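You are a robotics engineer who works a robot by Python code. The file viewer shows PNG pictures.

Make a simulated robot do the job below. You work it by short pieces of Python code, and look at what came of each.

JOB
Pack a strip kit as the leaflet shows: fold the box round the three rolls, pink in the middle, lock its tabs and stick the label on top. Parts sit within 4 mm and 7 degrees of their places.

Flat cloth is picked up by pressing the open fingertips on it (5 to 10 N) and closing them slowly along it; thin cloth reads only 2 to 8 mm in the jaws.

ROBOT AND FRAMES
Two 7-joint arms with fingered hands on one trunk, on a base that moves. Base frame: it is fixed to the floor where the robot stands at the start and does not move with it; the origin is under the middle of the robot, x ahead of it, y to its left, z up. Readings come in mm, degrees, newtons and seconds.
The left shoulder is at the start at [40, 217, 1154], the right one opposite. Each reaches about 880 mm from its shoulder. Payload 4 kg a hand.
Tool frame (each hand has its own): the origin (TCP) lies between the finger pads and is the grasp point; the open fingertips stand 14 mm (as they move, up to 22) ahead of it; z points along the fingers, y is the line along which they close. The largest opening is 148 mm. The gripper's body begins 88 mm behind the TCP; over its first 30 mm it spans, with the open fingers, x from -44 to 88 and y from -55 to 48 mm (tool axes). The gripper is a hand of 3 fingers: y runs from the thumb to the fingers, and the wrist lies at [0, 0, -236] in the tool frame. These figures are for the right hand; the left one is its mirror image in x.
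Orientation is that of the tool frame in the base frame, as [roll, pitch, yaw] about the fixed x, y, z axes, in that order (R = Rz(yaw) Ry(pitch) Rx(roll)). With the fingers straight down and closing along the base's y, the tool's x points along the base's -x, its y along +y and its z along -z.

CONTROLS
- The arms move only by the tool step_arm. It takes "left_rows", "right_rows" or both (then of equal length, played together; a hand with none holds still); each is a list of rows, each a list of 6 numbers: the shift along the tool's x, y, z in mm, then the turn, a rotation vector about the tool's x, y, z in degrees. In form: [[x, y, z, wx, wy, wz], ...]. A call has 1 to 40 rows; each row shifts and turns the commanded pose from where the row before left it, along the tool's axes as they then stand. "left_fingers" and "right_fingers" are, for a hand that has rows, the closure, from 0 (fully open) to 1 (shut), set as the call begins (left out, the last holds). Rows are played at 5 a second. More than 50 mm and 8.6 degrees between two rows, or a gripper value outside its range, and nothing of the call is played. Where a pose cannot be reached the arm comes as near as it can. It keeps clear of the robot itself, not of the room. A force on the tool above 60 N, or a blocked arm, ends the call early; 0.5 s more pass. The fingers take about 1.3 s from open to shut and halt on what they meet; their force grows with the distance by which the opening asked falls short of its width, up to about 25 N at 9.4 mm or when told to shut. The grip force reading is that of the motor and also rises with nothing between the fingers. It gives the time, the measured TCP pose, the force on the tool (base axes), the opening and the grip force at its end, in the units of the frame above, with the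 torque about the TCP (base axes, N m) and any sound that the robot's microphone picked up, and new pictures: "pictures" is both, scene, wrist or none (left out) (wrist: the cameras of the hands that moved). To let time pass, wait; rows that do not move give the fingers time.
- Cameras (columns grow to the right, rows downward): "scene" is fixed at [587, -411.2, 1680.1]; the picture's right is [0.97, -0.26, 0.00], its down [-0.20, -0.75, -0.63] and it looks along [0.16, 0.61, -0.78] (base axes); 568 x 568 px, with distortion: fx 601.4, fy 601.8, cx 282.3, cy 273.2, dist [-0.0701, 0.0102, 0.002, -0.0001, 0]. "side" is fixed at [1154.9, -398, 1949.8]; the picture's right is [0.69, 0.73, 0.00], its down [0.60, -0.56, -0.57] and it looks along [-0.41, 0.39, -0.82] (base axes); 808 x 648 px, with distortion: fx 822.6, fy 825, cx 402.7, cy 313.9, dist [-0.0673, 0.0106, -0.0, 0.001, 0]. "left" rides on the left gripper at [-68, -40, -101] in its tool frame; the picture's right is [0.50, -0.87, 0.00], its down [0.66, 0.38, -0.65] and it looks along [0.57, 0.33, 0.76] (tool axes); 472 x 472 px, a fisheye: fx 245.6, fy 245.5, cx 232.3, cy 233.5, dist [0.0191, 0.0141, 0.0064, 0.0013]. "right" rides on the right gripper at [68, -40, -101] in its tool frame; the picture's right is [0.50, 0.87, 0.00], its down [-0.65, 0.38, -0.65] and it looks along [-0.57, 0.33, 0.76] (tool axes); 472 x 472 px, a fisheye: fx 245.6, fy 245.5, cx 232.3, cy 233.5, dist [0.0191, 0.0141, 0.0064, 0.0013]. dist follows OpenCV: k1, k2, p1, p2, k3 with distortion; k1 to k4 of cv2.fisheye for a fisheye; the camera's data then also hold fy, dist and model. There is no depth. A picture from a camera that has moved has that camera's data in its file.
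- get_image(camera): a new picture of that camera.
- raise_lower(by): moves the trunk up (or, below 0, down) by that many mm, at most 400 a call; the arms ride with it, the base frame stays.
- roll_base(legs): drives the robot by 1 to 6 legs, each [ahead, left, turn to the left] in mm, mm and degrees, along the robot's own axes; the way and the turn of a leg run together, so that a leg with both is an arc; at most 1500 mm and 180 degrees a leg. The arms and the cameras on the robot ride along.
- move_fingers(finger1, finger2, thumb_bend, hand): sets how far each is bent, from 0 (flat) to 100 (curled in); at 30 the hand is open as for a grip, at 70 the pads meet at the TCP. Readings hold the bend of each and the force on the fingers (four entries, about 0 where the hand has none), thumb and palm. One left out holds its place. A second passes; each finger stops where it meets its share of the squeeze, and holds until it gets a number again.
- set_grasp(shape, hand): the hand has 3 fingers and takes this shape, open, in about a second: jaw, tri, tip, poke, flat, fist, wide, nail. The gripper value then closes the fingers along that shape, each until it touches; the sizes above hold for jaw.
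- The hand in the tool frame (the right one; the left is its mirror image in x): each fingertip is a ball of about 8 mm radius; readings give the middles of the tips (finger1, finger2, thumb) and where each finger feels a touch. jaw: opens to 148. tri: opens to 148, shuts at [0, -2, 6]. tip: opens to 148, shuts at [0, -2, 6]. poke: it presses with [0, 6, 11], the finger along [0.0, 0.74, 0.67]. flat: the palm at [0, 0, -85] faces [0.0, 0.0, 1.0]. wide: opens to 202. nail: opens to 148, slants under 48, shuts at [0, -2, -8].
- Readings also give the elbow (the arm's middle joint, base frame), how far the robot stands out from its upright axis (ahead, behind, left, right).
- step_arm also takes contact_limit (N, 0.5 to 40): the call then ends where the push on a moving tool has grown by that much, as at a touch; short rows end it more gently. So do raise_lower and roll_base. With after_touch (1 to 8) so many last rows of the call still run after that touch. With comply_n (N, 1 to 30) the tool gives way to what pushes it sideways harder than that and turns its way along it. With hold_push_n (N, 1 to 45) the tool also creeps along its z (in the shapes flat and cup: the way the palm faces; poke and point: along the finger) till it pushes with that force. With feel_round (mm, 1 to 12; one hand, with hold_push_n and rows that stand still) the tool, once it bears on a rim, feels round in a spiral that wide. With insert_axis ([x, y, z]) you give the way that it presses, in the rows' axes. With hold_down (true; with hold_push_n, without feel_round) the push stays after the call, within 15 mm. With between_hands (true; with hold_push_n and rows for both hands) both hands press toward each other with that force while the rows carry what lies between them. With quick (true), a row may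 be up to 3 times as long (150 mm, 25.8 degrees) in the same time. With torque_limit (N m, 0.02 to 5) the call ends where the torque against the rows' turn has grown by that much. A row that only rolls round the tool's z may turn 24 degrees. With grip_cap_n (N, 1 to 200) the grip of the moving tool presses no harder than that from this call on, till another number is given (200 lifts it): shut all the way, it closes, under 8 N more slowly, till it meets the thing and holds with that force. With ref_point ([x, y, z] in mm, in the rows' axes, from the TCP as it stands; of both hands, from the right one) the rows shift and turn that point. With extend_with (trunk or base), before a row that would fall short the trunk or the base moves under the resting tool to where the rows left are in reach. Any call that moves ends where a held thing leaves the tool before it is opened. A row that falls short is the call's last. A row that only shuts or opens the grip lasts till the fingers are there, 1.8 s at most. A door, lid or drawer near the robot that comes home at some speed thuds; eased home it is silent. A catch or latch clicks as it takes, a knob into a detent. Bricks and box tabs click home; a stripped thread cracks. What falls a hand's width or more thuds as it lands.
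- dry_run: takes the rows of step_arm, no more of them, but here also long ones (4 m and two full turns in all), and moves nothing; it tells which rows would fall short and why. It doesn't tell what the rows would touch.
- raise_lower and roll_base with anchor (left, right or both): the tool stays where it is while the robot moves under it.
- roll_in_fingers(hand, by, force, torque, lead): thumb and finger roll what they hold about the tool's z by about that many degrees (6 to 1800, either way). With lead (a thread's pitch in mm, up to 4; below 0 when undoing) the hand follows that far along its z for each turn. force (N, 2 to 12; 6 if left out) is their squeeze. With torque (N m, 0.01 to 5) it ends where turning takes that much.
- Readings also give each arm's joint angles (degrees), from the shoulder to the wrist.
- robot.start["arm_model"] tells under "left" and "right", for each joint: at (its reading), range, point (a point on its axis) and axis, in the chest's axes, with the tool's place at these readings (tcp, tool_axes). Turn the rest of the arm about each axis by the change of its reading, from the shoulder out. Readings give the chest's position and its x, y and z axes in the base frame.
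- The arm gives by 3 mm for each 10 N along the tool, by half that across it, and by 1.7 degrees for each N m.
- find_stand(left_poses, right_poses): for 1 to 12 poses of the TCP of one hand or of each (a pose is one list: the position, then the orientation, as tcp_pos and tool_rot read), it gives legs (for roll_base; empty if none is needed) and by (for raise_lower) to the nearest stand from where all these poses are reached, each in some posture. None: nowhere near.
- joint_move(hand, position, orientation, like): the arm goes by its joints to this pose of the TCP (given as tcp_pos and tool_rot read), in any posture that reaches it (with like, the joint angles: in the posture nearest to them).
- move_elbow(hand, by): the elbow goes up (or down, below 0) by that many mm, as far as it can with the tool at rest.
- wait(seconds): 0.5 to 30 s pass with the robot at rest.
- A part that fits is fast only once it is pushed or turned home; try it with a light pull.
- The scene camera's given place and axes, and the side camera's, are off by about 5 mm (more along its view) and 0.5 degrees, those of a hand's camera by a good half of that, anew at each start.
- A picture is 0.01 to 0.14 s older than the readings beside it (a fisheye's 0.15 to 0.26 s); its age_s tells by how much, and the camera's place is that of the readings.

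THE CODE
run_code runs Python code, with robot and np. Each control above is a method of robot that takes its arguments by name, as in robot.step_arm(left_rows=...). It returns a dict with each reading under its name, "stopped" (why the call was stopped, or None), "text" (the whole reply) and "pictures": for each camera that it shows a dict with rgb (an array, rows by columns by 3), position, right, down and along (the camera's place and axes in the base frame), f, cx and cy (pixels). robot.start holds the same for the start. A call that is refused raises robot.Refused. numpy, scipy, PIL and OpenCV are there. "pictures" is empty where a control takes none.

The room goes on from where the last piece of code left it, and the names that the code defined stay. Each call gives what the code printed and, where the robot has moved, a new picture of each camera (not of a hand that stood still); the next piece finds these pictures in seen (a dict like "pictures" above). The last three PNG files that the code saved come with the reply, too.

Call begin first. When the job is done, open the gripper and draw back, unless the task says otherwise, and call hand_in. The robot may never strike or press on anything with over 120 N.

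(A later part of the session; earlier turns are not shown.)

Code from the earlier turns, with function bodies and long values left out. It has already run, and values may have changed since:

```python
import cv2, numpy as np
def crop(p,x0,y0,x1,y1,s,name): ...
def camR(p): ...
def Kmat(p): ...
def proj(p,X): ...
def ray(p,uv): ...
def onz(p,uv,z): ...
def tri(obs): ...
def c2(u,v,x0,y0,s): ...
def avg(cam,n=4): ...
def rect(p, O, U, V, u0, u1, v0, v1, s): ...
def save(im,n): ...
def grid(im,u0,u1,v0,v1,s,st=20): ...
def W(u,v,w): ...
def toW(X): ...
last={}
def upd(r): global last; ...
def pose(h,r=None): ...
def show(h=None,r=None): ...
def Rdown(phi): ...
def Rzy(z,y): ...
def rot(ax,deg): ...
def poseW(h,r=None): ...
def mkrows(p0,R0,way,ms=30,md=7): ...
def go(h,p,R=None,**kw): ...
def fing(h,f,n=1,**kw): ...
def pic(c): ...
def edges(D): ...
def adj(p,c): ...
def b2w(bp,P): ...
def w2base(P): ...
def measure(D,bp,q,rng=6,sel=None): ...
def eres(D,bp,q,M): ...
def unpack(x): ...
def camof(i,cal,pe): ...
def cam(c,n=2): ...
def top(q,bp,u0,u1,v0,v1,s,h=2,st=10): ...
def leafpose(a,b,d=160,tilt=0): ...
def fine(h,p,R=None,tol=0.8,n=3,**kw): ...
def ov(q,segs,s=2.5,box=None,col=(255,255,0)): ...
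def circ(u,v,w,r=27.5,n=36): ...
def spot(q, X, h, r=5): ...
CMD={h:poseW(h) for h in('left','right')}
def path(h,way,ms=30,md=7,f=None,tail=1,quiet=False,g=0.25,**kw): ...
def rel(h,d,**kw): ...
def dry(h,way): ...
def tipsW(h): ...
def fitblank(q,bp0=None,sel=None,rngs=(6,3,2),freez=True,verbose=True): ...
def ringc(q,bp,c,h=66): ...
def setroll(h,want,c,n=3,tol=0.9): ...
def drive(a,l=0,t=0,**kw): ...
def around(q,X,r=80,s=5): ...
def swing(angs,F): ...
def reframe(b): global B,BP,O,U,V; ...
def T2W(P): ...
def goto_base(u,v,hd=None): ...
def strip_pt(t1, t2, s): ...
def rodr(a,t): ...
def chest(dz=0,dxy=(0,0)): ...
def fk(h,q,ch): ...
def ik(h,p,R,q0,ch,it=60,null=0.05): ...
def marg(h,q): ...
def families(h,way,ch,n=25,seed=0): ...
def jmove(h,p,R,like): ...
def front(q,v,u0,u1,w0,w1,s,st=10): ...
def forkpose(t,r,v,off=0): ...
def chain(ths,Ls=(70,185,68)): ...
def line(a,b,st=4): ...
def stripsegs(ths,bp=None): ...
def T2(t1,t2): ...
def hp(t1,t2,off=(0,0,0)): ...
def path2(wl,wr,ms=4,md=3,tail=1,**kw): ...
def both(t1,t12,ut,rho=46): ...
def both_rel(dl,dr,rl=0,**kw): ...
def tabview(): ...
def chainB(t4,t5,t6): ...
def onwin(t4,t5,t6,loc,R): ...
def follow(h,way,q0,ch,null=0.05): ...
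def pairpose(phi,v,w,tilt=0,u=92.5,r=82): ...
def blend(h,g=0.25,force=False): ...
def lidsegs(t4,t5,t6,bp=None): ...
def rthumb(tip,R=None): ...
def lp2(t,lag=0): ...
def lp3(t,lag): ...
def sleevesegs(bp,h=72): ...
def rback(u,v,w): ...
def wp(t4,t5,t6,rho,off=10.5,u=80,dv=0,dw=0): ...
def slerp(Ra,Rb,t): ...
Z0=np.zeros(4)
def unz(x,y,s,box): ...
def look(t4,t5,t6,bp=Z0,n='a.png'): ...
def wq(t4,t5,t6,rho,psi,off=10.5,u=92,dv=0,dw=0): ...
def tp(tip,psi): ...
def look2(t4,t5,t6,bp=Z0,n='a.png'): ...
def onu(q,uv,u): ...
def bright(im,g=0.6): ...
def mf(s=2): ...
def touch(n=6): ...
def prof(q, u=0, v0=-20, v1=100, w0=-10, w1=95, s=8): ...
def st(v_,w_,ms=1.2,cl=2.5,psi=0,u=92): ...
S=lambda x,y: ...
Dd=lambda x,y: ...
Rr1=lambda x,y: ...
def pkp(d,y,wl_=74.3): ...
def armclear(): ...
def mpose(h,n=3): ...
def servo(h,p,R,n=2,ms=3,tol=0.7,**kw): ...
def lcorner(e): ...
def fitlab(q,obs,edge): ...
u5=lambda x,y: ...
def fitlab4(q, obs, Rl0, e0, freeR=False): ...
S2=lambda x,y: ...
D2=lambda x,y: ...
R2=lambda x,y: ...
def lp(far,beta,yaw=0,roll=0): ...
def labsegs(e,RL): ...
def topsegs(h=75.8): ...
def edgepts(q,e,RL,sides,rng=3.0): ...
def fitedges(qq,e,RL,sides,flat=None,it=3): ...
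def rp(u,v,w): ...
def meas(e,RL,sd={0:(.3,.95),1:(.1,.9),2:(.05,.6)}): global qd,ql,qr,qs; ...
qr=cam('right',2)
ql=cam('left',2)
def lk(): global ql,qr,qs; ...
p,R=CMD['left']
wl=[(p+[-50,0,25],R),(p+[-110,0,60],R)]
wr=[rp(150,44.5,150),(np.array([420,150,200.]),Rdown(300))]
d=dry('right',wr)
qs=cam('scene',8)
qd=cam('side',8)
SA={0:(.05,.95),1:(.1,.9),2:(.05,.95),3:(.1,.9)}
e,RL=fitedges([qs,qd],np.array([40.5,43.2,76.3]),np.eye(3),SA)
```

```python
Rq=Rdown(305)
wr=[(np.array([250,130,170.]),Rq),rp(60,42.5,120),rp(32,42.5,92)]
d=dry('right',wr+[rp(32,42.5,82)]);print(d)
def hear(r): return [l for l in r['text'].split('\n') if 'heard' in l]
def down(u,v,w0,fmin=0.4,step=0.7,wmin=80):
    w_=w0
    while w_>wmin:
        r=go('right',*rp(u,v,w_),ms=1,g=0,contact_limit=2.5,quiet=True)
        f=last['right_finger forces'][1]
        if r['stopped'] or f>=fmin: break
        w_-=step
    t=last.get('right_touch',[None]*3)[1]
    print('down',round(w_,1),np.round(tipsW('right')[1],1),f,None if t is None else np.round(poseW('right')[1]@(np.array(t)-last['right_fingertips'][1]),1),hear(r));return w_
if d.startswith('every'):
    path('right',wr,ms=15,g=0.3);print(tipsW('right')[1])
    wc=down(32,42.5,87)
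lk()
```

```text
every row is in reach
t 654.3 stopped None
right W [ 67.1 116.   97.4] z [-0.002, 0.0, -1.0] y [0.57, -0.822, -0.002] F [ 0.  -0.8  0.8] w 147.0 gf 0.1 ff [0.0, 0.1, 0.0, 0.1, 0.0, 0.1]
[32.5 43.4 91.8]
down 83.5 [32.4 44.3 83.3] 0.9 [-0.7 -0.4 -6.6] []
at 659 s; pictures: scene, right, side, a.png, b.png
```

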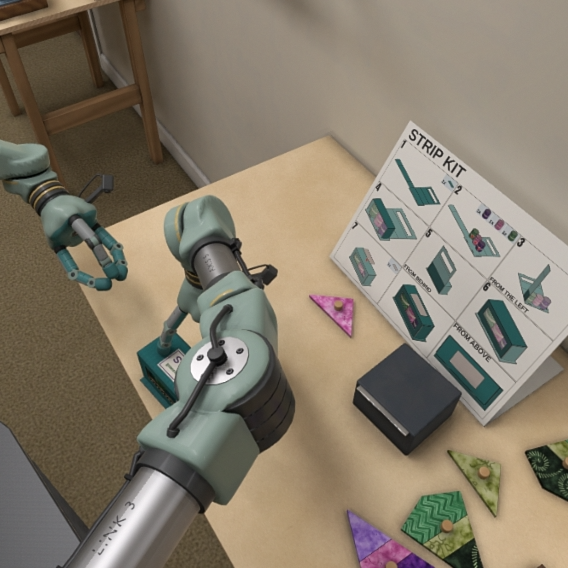

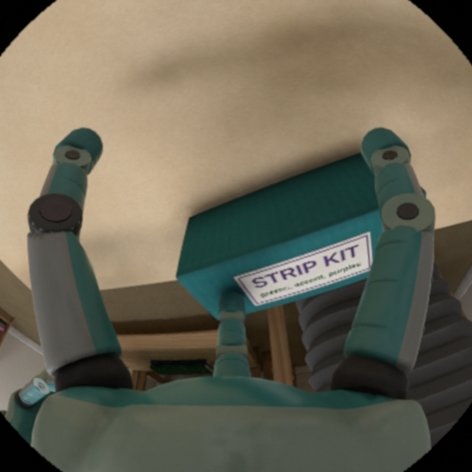

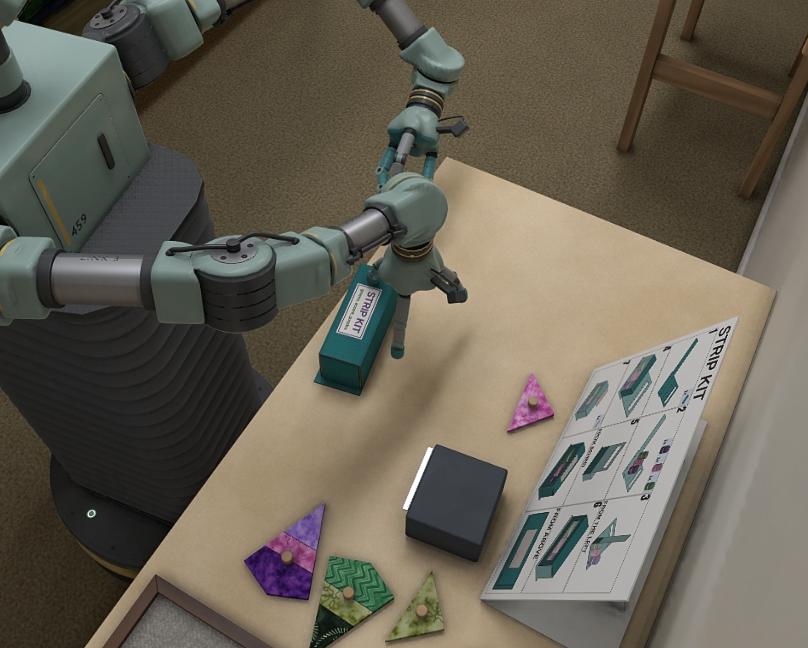

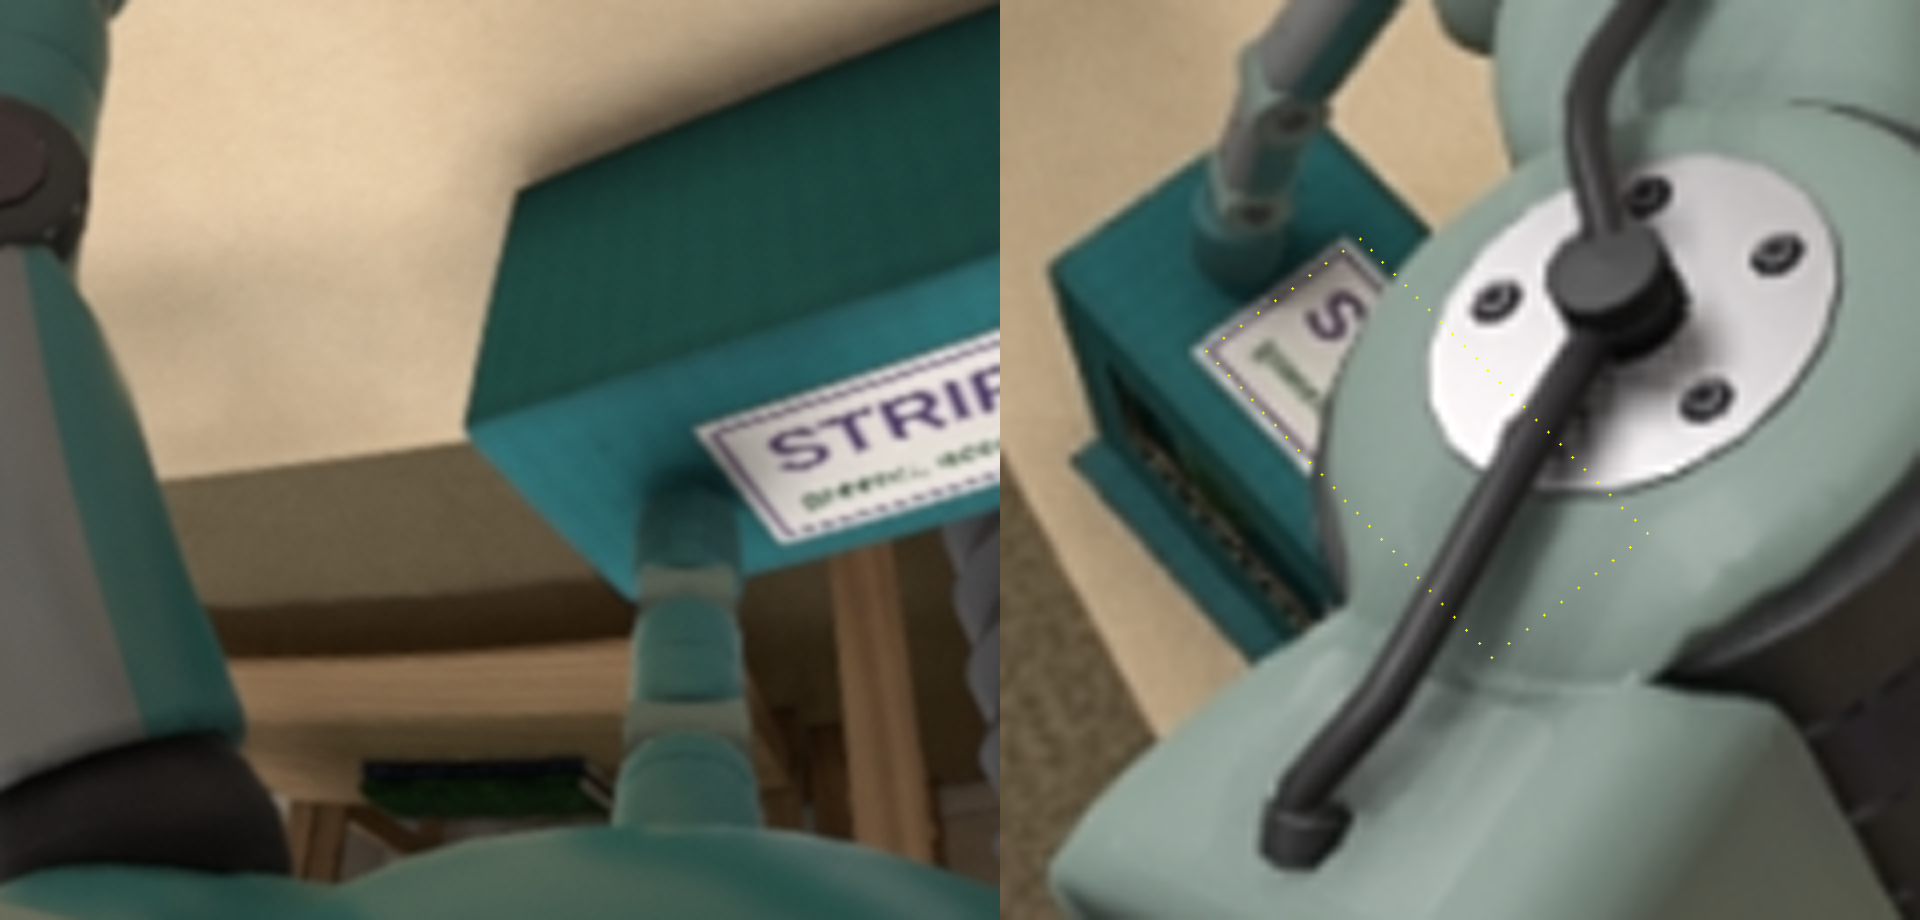

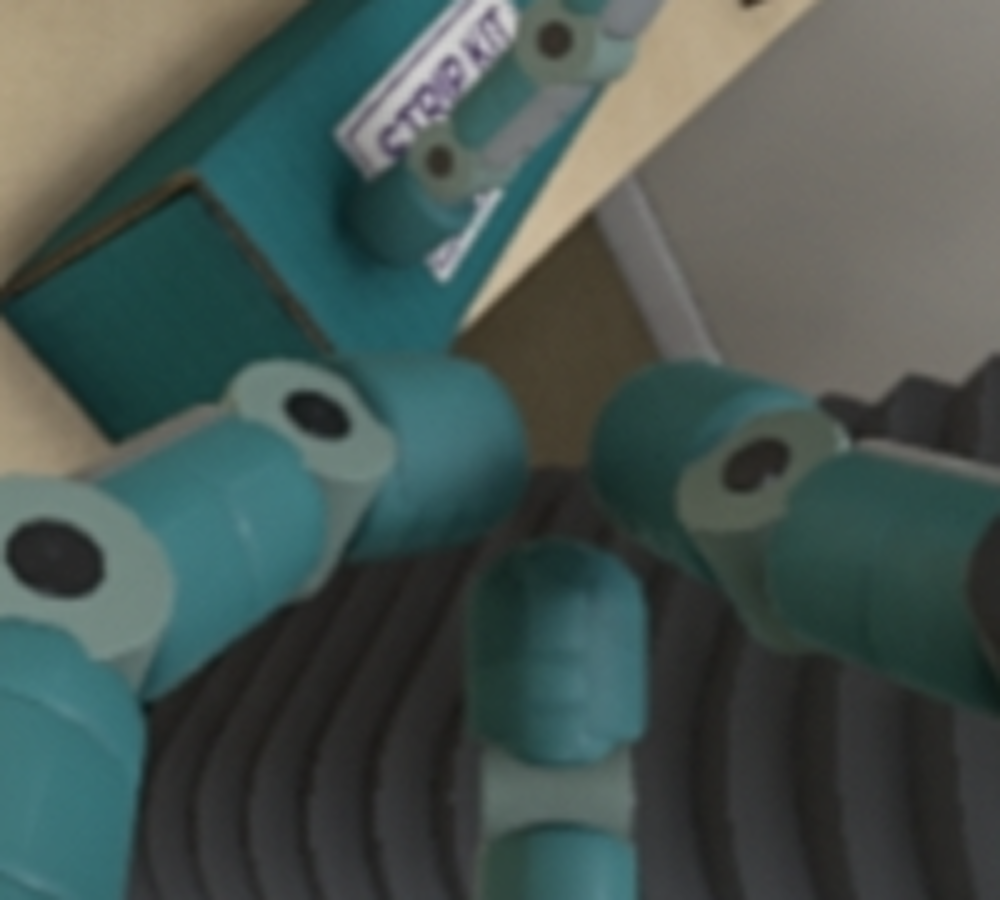

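```python
SB={0:(.25,.95),1:(.1,.9),2:(.05,.8)}
def mlab():
    global e,RL
    e,RL=fitedges([cam('side',4)],e,RL,SB,flat=77.2);return e+RL@[50,0,0]
c0=mlab()
for u_ in (35,36.5,38,39,40,41):
    r=go('right',*rp(u_,42.5,wc),ms=0.7,g=0,contact_limit=2.5,quiet=True)
    t=last.get('right_touch',[None]*3)[1]
    print(u_,np.round(tipsW('right')[1],1),last['right_finger forces'][1],None if t is None else np.round(poseW('right')[1]@(np.array(t)-last['right_fingertips'][1]),1),hear(r))
    c=mlab()
    if c[0]-c0[0]>1.6 or r['stopped']: break
```

```text
near [40.6 41.9 77.2] far [140.5  43.   77.2] centre [90.6 42.4 77.2] roll,pitch,yaw [-0.   0.   0.6] n [62] rms 0.12 [0.3]
35 [34.5 45.1 84.2] 0.6 [-0.2 -0.5 -7.1] []
near [40.6 41.9 77.2] far [140.6  43.   77.2] centre [90.6 42.4 77.2] roll,pitch,yaw [-0.   0.   0.6] n [62] rms 0.12 [0.3]
36.5 [36.8 44.9 83.9] 1.6 [ 0.2 -0.9 -8.2] []
near [40.6 41.9 77.2] far [140.6  43.   77.2] centre [90.6 42.4 77.2] roll,pitch,yaw [-0.   0.   0.6] n [62] rms 0.12 [0.3]
38 [36.9 44.5 84.9] 0.4 None []
near [40.6 41.9 77.2] far [140.6  43.   77.2] centre [90.6 42.4 77.2] roll,pitch,yaw [-0.   0.   0.6] n [62] rms 0.12 [0.3]
39 [38.6 44.  84.6] 0.4 [ 0.3 -0.4 -7.9] []
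near [40.9 41.9 77.2] far [140.9  43.   77.2] centre [90.9 42.5 77.2] roll,pitch,yaw [-0.   0.   0.6] n [62] rms 0.12 [0.3]
40 [39.2 44.  84.2] 0.7 [-0.7  0.1 -7.2] []
near [42.6 41.9 77.2] far [142.6  43.   77.2] centre [92.6 42.5 77.2] roll,pitch,yaw [-0.   0.   0.6] n [62] rms 0.12 [0.3]
at 664 s; pictures: scene, right, side
```

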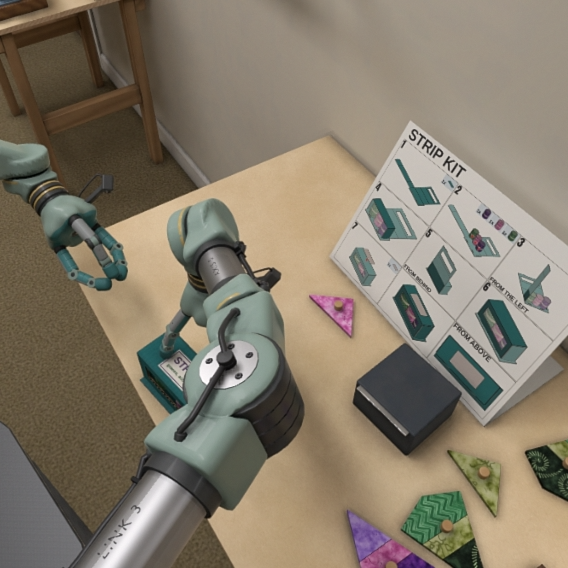

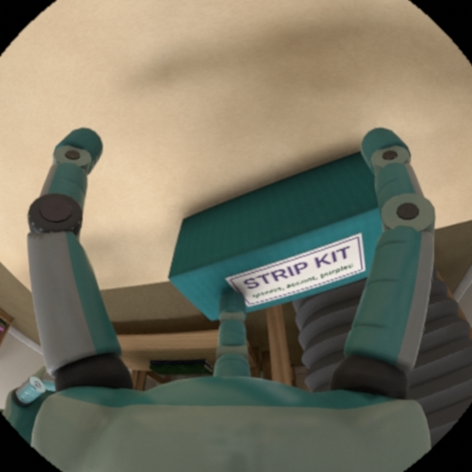

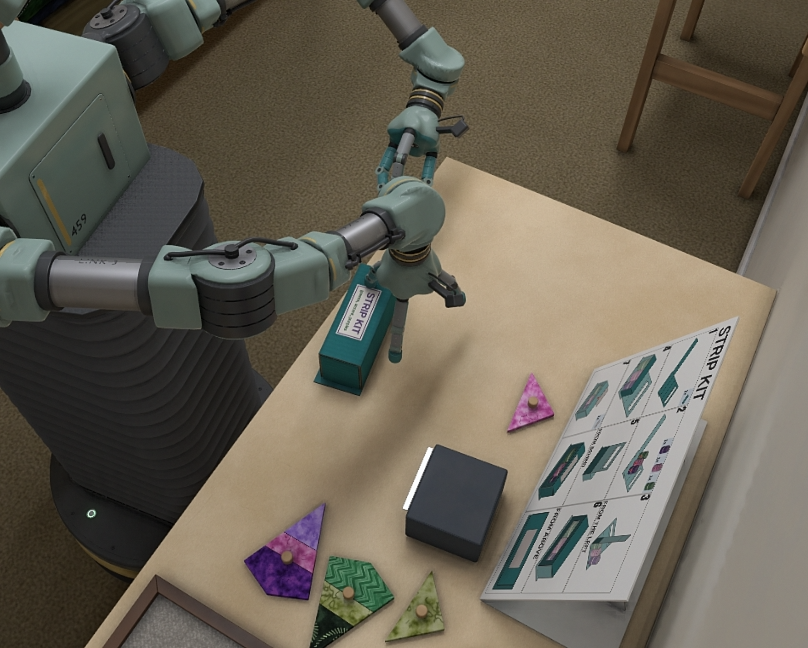

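```python
path('right',[rp(38.5,42.5,wc+2),rp(37,42.5,95)],ms=2,g=0)
mlab()
path('right',[rp(88,13,95),rp(88,13,90)],ms=8,g=0,contact_limit=2);print(tipsW('right')[1])
wc=down(88,13,86)
qs=cam('scene',4);qd=cam('side',4);qr=cam('right',2);ql=cam('left',2)
sg=labsegs(e,RL)
save(np.hstack([ov(qd,sg,7,(300,255,430,385)),ov(qr,sg,3.5,(130,170,390,430))]),'a.png')
save(ov(ql,sg,6,(110,70,270,220)),'b.png')
```

```text
t 666.1 stopped None
right W [ 71.2 118.2  99.4] z [-0.003, 0.002, -1.0] y [0.57, -0.822, -0.003] F [0.  0.9 0.3] w 146.8 gf 0.0 ff [0.0, 0.0, 0.1, 0.0, 0.0, 0.1]
near [42.8 41.9 77.2] far [142.7  43.1  77.2] centre [92.8 42.5 77.2] roll,pitch,yaw [-0.   0.   0.6] n [62] rms 0.12 [0.3]
t 669.4 stopped None
right W [122.4  88.6  95.2] z [-0.001, -0.001, -1.0] y [0.578, -0.816, 0.0] F [-0.3  0.6 -0.2] w 146.8 gf 0.1 ff [0.0, 0.0, 0.1, 0.1, 0.1, 0.0]
[88.1 14.6 89.7]
down 83.2 [86.4 14.  83.9] 1.0 [ 2.1 -0.  -6.8] []
at 673 s; pictures: scene, right, side, a.png, b.png
```

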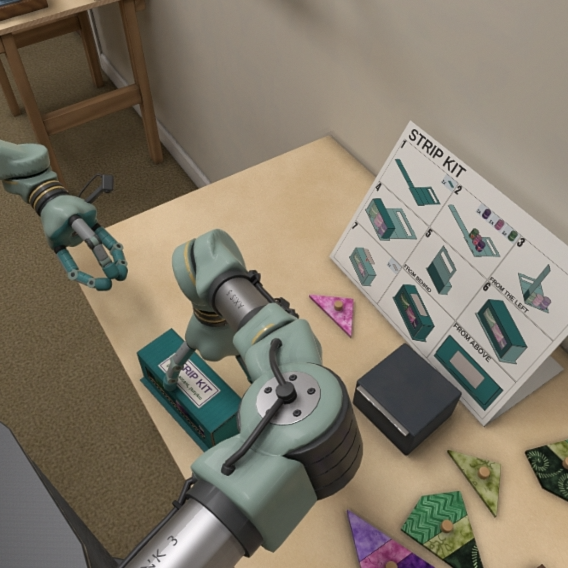

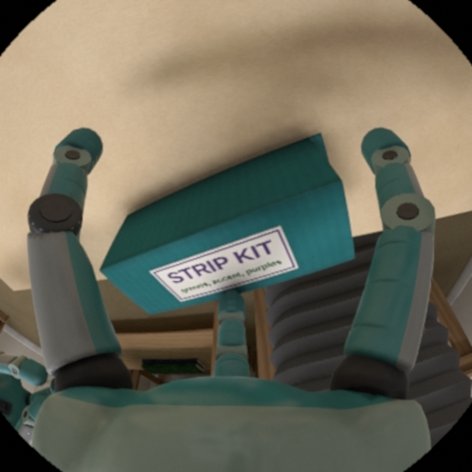

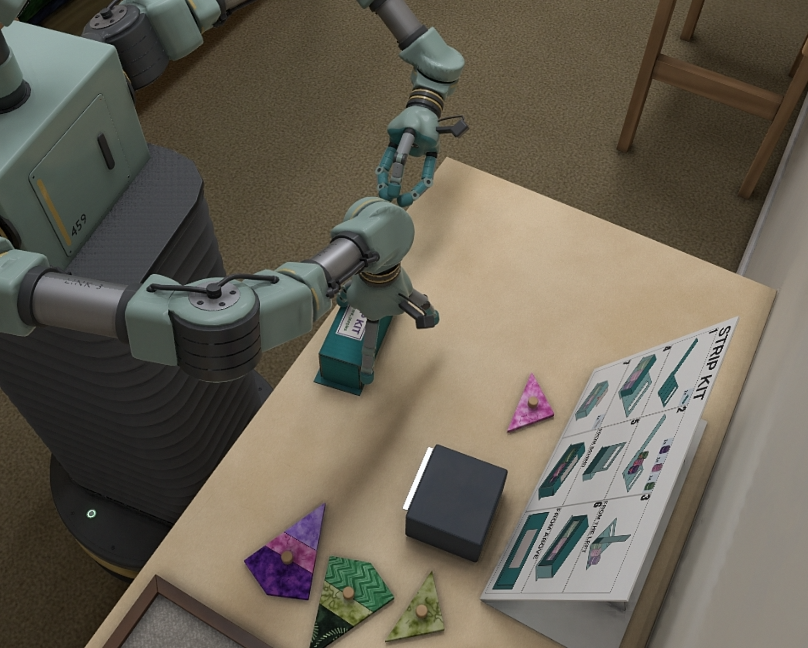

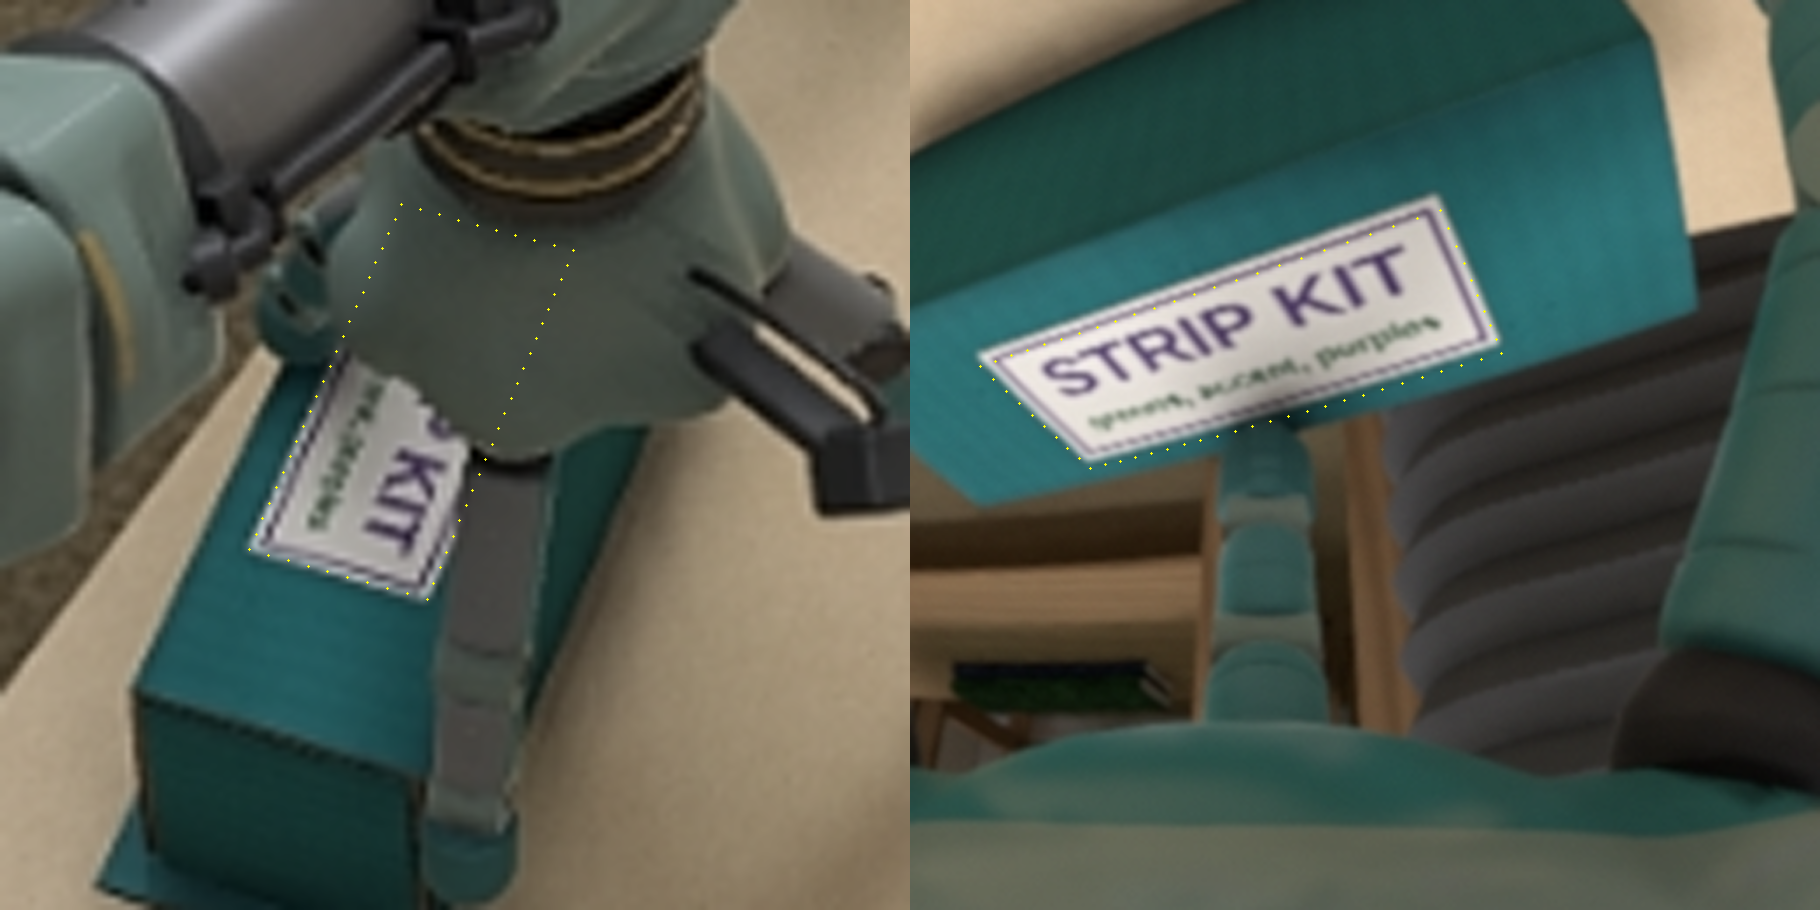

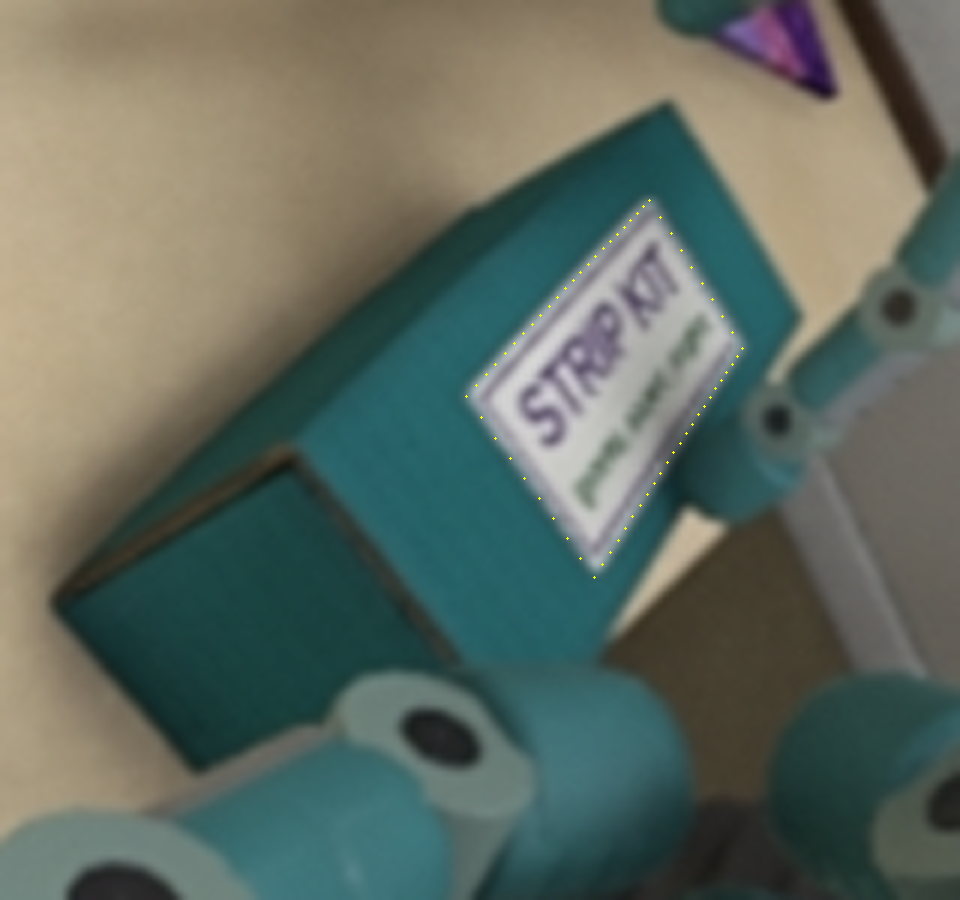

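```python
SC={0:(.55,.95),1:(.1,.9),2:(.05,.42)}
def mlab():
    global e,RL
    e,RL=fitedges([cam('scene',4),cam('side',4)],e,RL,SC,flat=77.2);return e+RL@[50,0,0]
c0=mlab()
for v_ in (15.5,17,18.2,19.2,20.2,21,21.8,22.6,23.4):
    r=go('right',*rp(91,v_,wc),ms=0.7,g=0,contact_limit=2.5,quiet=True)
    print(v_,np.round(tipsW('right')[1],1),last['right_finger forces'][1],hear(r))
    c=mlab()
    if c[1]-c0[1]>1.5 or r['stopped']: break
```

```text
near [42.9 42.6 77.2] far [142.9  42.9  77.2] centre [92.9 42.7 77.2] roll,pitch,yaw [ 0.  -0.   0.2] n [62, 50] rms 0.28 [0.2 0.1]
15.5 [89.6 16.1 82.8] 1.3 []
near [42.9 42.9 77.2] far [142.9  42.9  77.2] centre [92.9 42.9 77.2] roll,pitch,yaw [ 0. -0. -0.] n [62, 49] rms 0.24 [0.2 0.1]
17 [92.2 16.1 83.6] 1.5 []
near [43.1 43.9 77.2] far [143.1  43.5  77.2] centre [93.1 43.7 77.2] roll,pitch,yaw [ 0.  -0.  -0.2] n [61, 55] rms 0.3 [0.2 0.1]
18.2 [93.2 19.7 84.6] 1.0 []
near [43.3 45.8 77.2] far [143.3  46.   77.2] centre [93.3 45.9 77.2] roll,pitch,yaw [ 0.  -0.   0.1] n [60, 53] rms 0.35 [0.2 0.1]
at 677 s; pictures: scene, right, side
```

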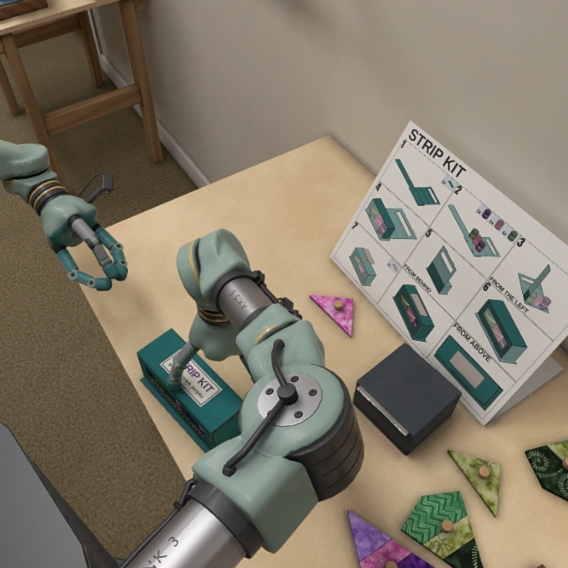

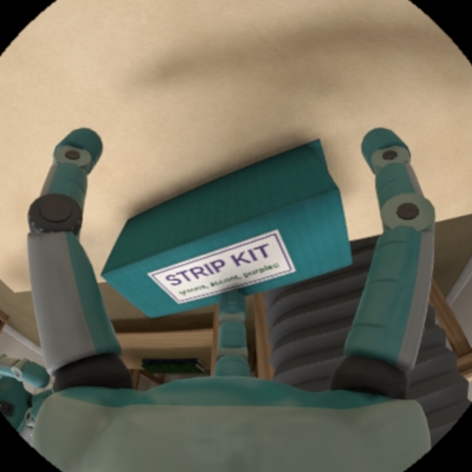

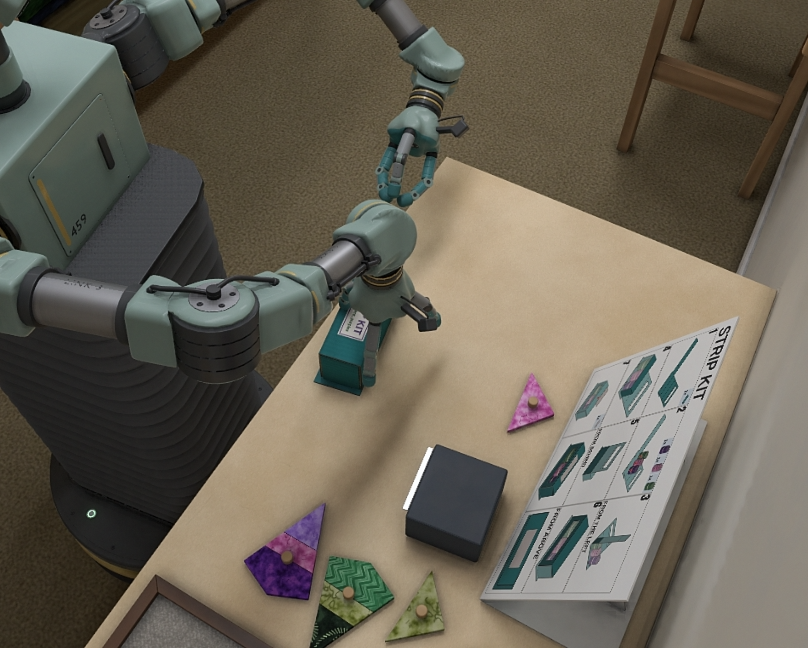

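```python
path('right',[rp(91,16.5,wc+2),rp(91,15,100)],ms=2,g=0)
wr=[rp(110,30,150),(np.array([480,150,200.]),Rdown(290))]
d=dry('right',wr);print(d)
if d.startswith('every'): path('right',wr,ms=25)
qs=cam('scene',8);qd=cam('side',8)
e,RL=fitedges([qs,qd],e,RL,SA)
save(np.vstack([top(qs,Z0,-15,200,0,90,7,h=76.5),top(qd,Z0,-15,200,0,90,7,h=76.5)]),'a.png')
```

```text
t 679.1 stopped None
right W [125.4  90.5 106.7] z [0.001, -0.001, -1.0] y [0.578, -0.816, 0.002] F [ 0.4  1.  -1. ] w 146.8 gf 0.0 ff [0.1, 0.0, 0.0, 0.0, 0.0, 0.1]
every row is in reach
t 683.2 stopped None
right W [479.2 149.1 198.3] z [-0.004, -0.003, -1.0] y [0.342, -0.94, 0.002] F [-0.2  0.1  0. ] w 146.8 gf 0.1 ff [0.0, 0.1, 0.0, 0.1, 0.0, 0.0]
near [43.1 45.4 77. ] far [143.1  46.2  77.2] centre [93.1 45.8 77.1] roll,pitch,yaw [-0.7 -0.1  0.4] n [74, 74] rms 0.11 [0.4 0.2]
at 683 s; pictures: scene, right, side, a.png
```

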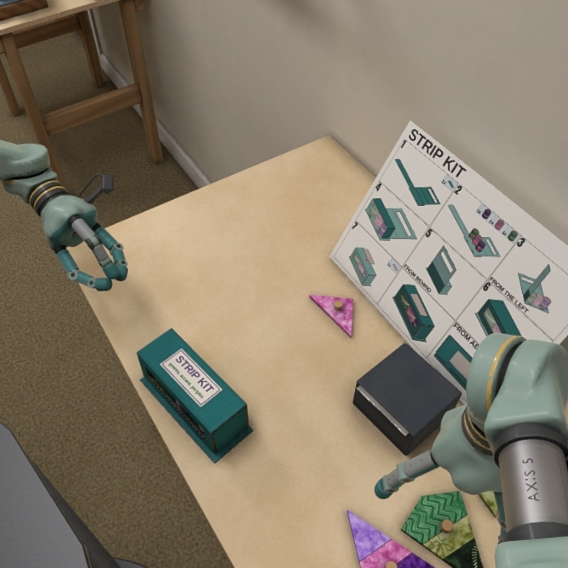

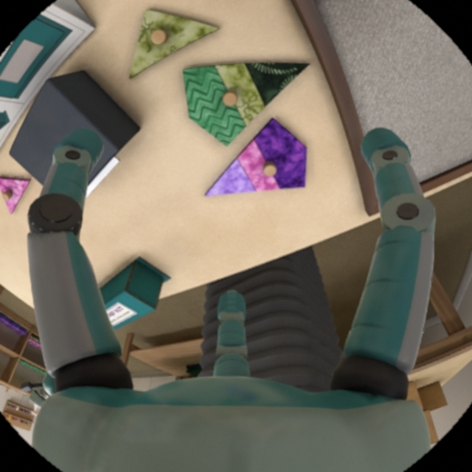

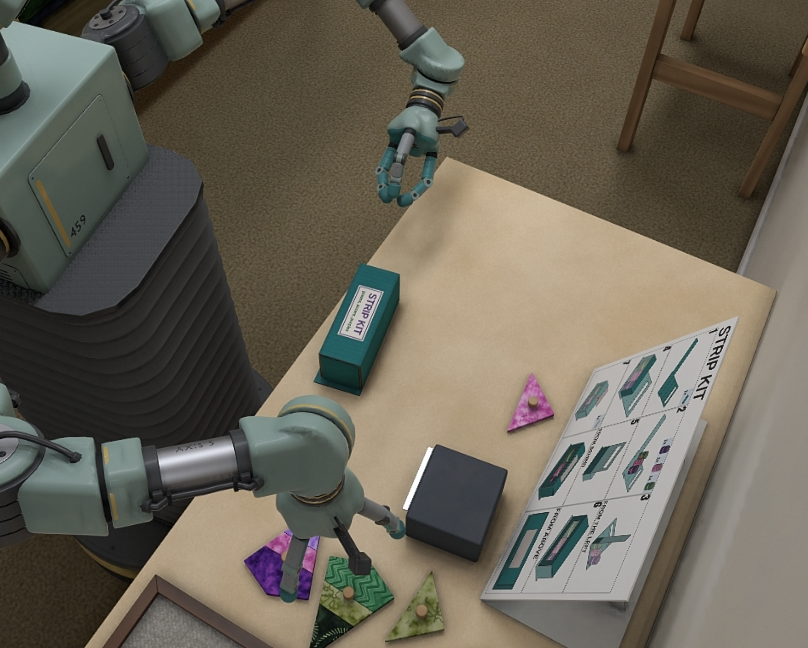

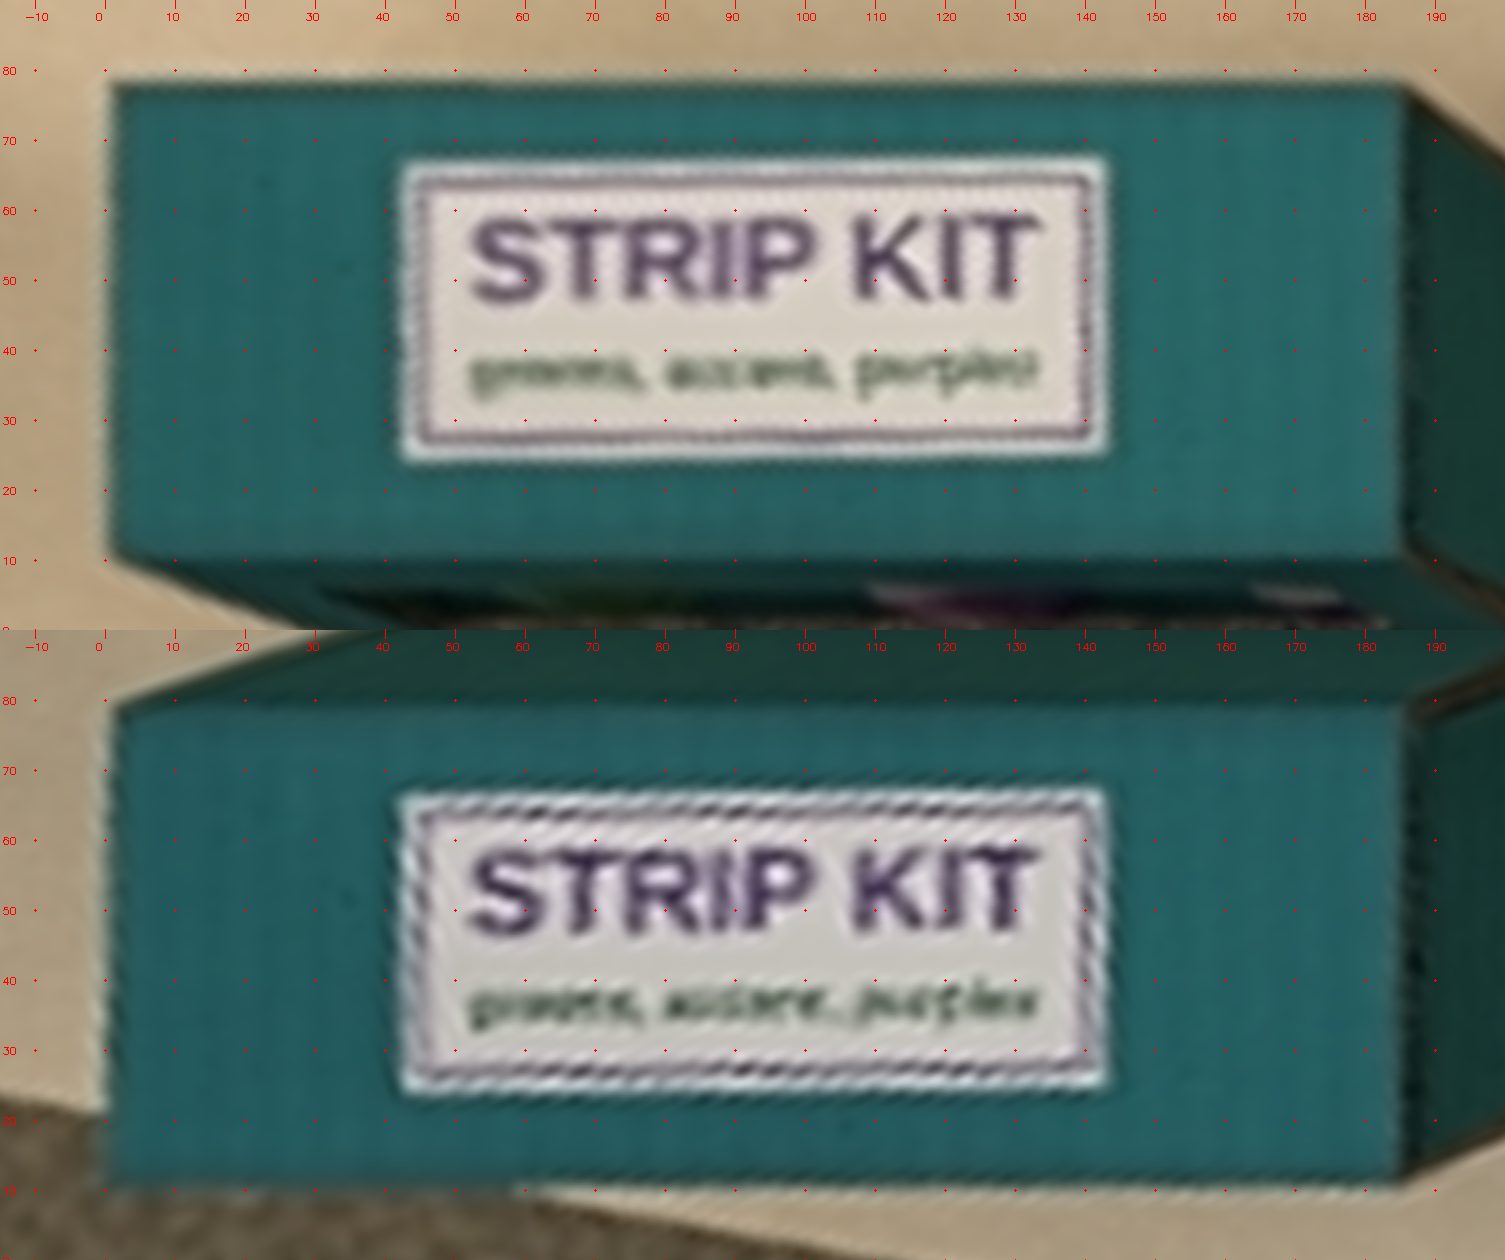

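```python
wr=[(np.array([250,130,180.]),Rq),rp(93,44.5,110)]
d=dry('right',wr);print(d)
if d.startswith('every'): path('right',wr,ms=20,g=0.3)
q=cam('scene',16);q2=cam('side',16)
u7=lambda x,y:unz(x,y,7,(425,320))
src=np.float32([u7(172,102),u7(548,492),u7(420,637),u7(63,246)]);s=6;dst=np.float32([[0,0],[196,0],[196,79.5],[0,79.5]])*s+60
H=cv2.getPerspectiveTransform(src,dst)
im=cv2.warpPerspective(q['rgb'],H,(196*s+120,80*s+120),flags=cv2.INTER_CUBIC)
for x in range(0,200,10):
    for y in range(0,81,10): cv2.circle(im,(60+x*s,60+int((79.5-y)*s)),1,(255,0,0),-1)
save(bright(im,0.7),'a.png')
r_=im[...,0].astype(float);row=r_[60+25*s:60+45*s].mean(0);col=r_[:,60+60*s:60+125*s].mean(1)
def cross(p,th): k=np.where(np.diff((p>th).astype(int))!=0)[0];return np.round((k-60)/s,1)
th=(row[60+90*s]+row[60+20*s])/2;print('u',cross(row,th),'v',79.5-cross(col,th))
```

```text
every row is in reach
t 687.6 stopped None
right W [129.3 121.2 116.3] z [0.006, 0.004, -1.0] y [0.57, -0.822, 0.0] F [ 0.  -0.4 -0.6] w 146.8 gf 0.0 ff [0.0, 0.0, 0.1, 0.1, 0.0, 0.1]
u [ -0.8  44.2 142.5 195.3] v [79.8 65.2 23.8 -1.7]
at 688 s; pictures: scene, right, side, a.png
```

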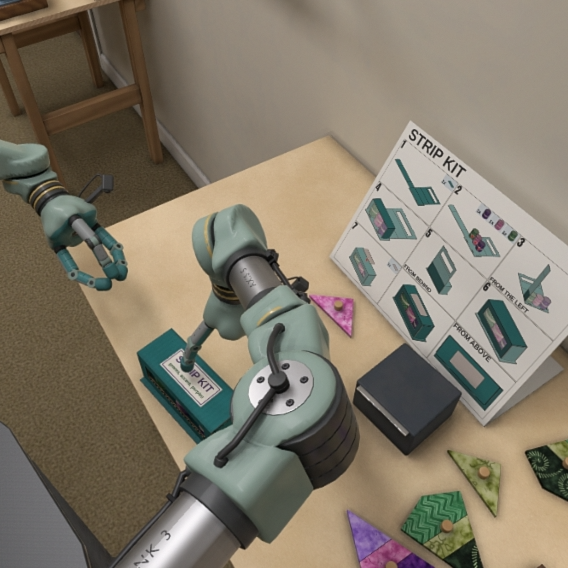

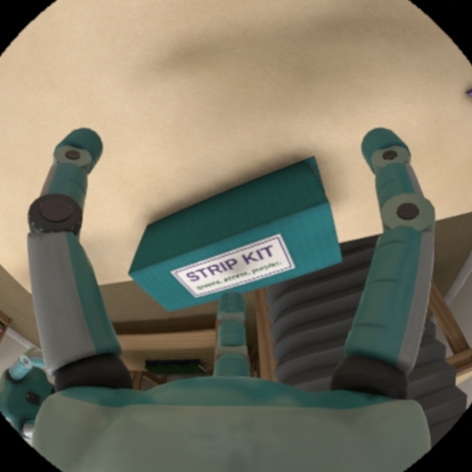

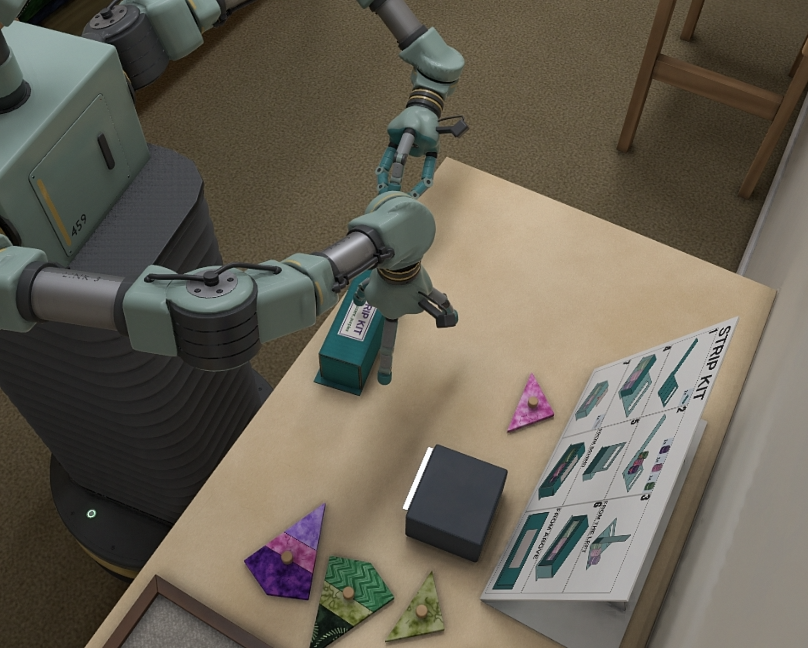

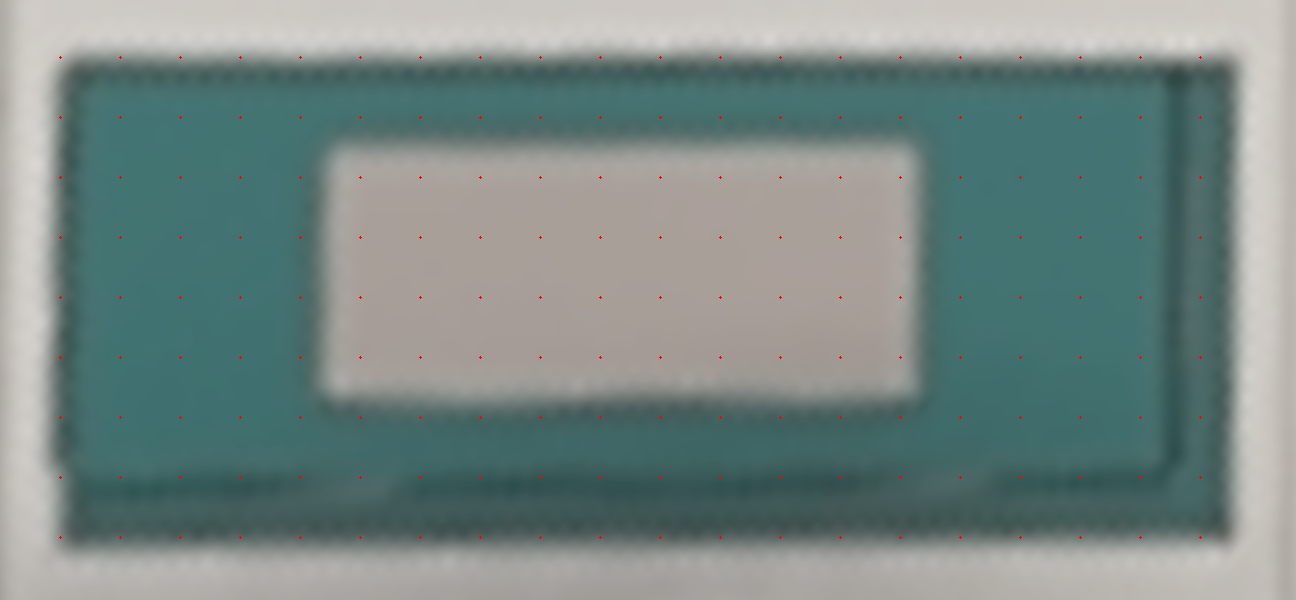

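```python
def press(u,v,F=6,hold=2):
    path('right',[rp(u,v,92)],ms=6,g=0.3,quiet=True,contact_limit=2)
    w_=down(u,v,86.5);S_=[]
    for i in range(12):
        w_-=0.8
        r=go('right',*rp(u,v,w_),ms=0.8,g=0,contact_limit=6,quiet=True);S_+=hear(r)
        if r['stopped'] or last['right_finger forces'][1]>=F: break
    r=upd(robot.wait(seconds=hold));S_+=hear(r)
    print('pressed',round(w_,1),np.round(tipsW('right')[1],1),last['right_finger forces'][1],last['right_mean force'],last['right_bend'],S_)
    r=path('right',[rp(u,v,92)],ms=1.5,g=0,quiet=True);print(hear(r))
press(92,43.5)
c=mlab()
```

```text
down 84.4 [93.4 43.4 82. ] 0.5 [ 0.8  0.4 -6.4] []
pressed 77.2 [91.5 43.4 82.4] 5.3 [0.08, -0.5, 5.49] [30.0, 30.0, 31.0] []
[]
near [43.4 44.  77.2] far [143.4  45.   77.2] centre [93.4 44.5 77.2] roll,pitch,yaw [0.  0.  0.6] n [62, 62] rms 0.13 [0.3 0.2]
at 702 s; pictures: scene, right, side
```

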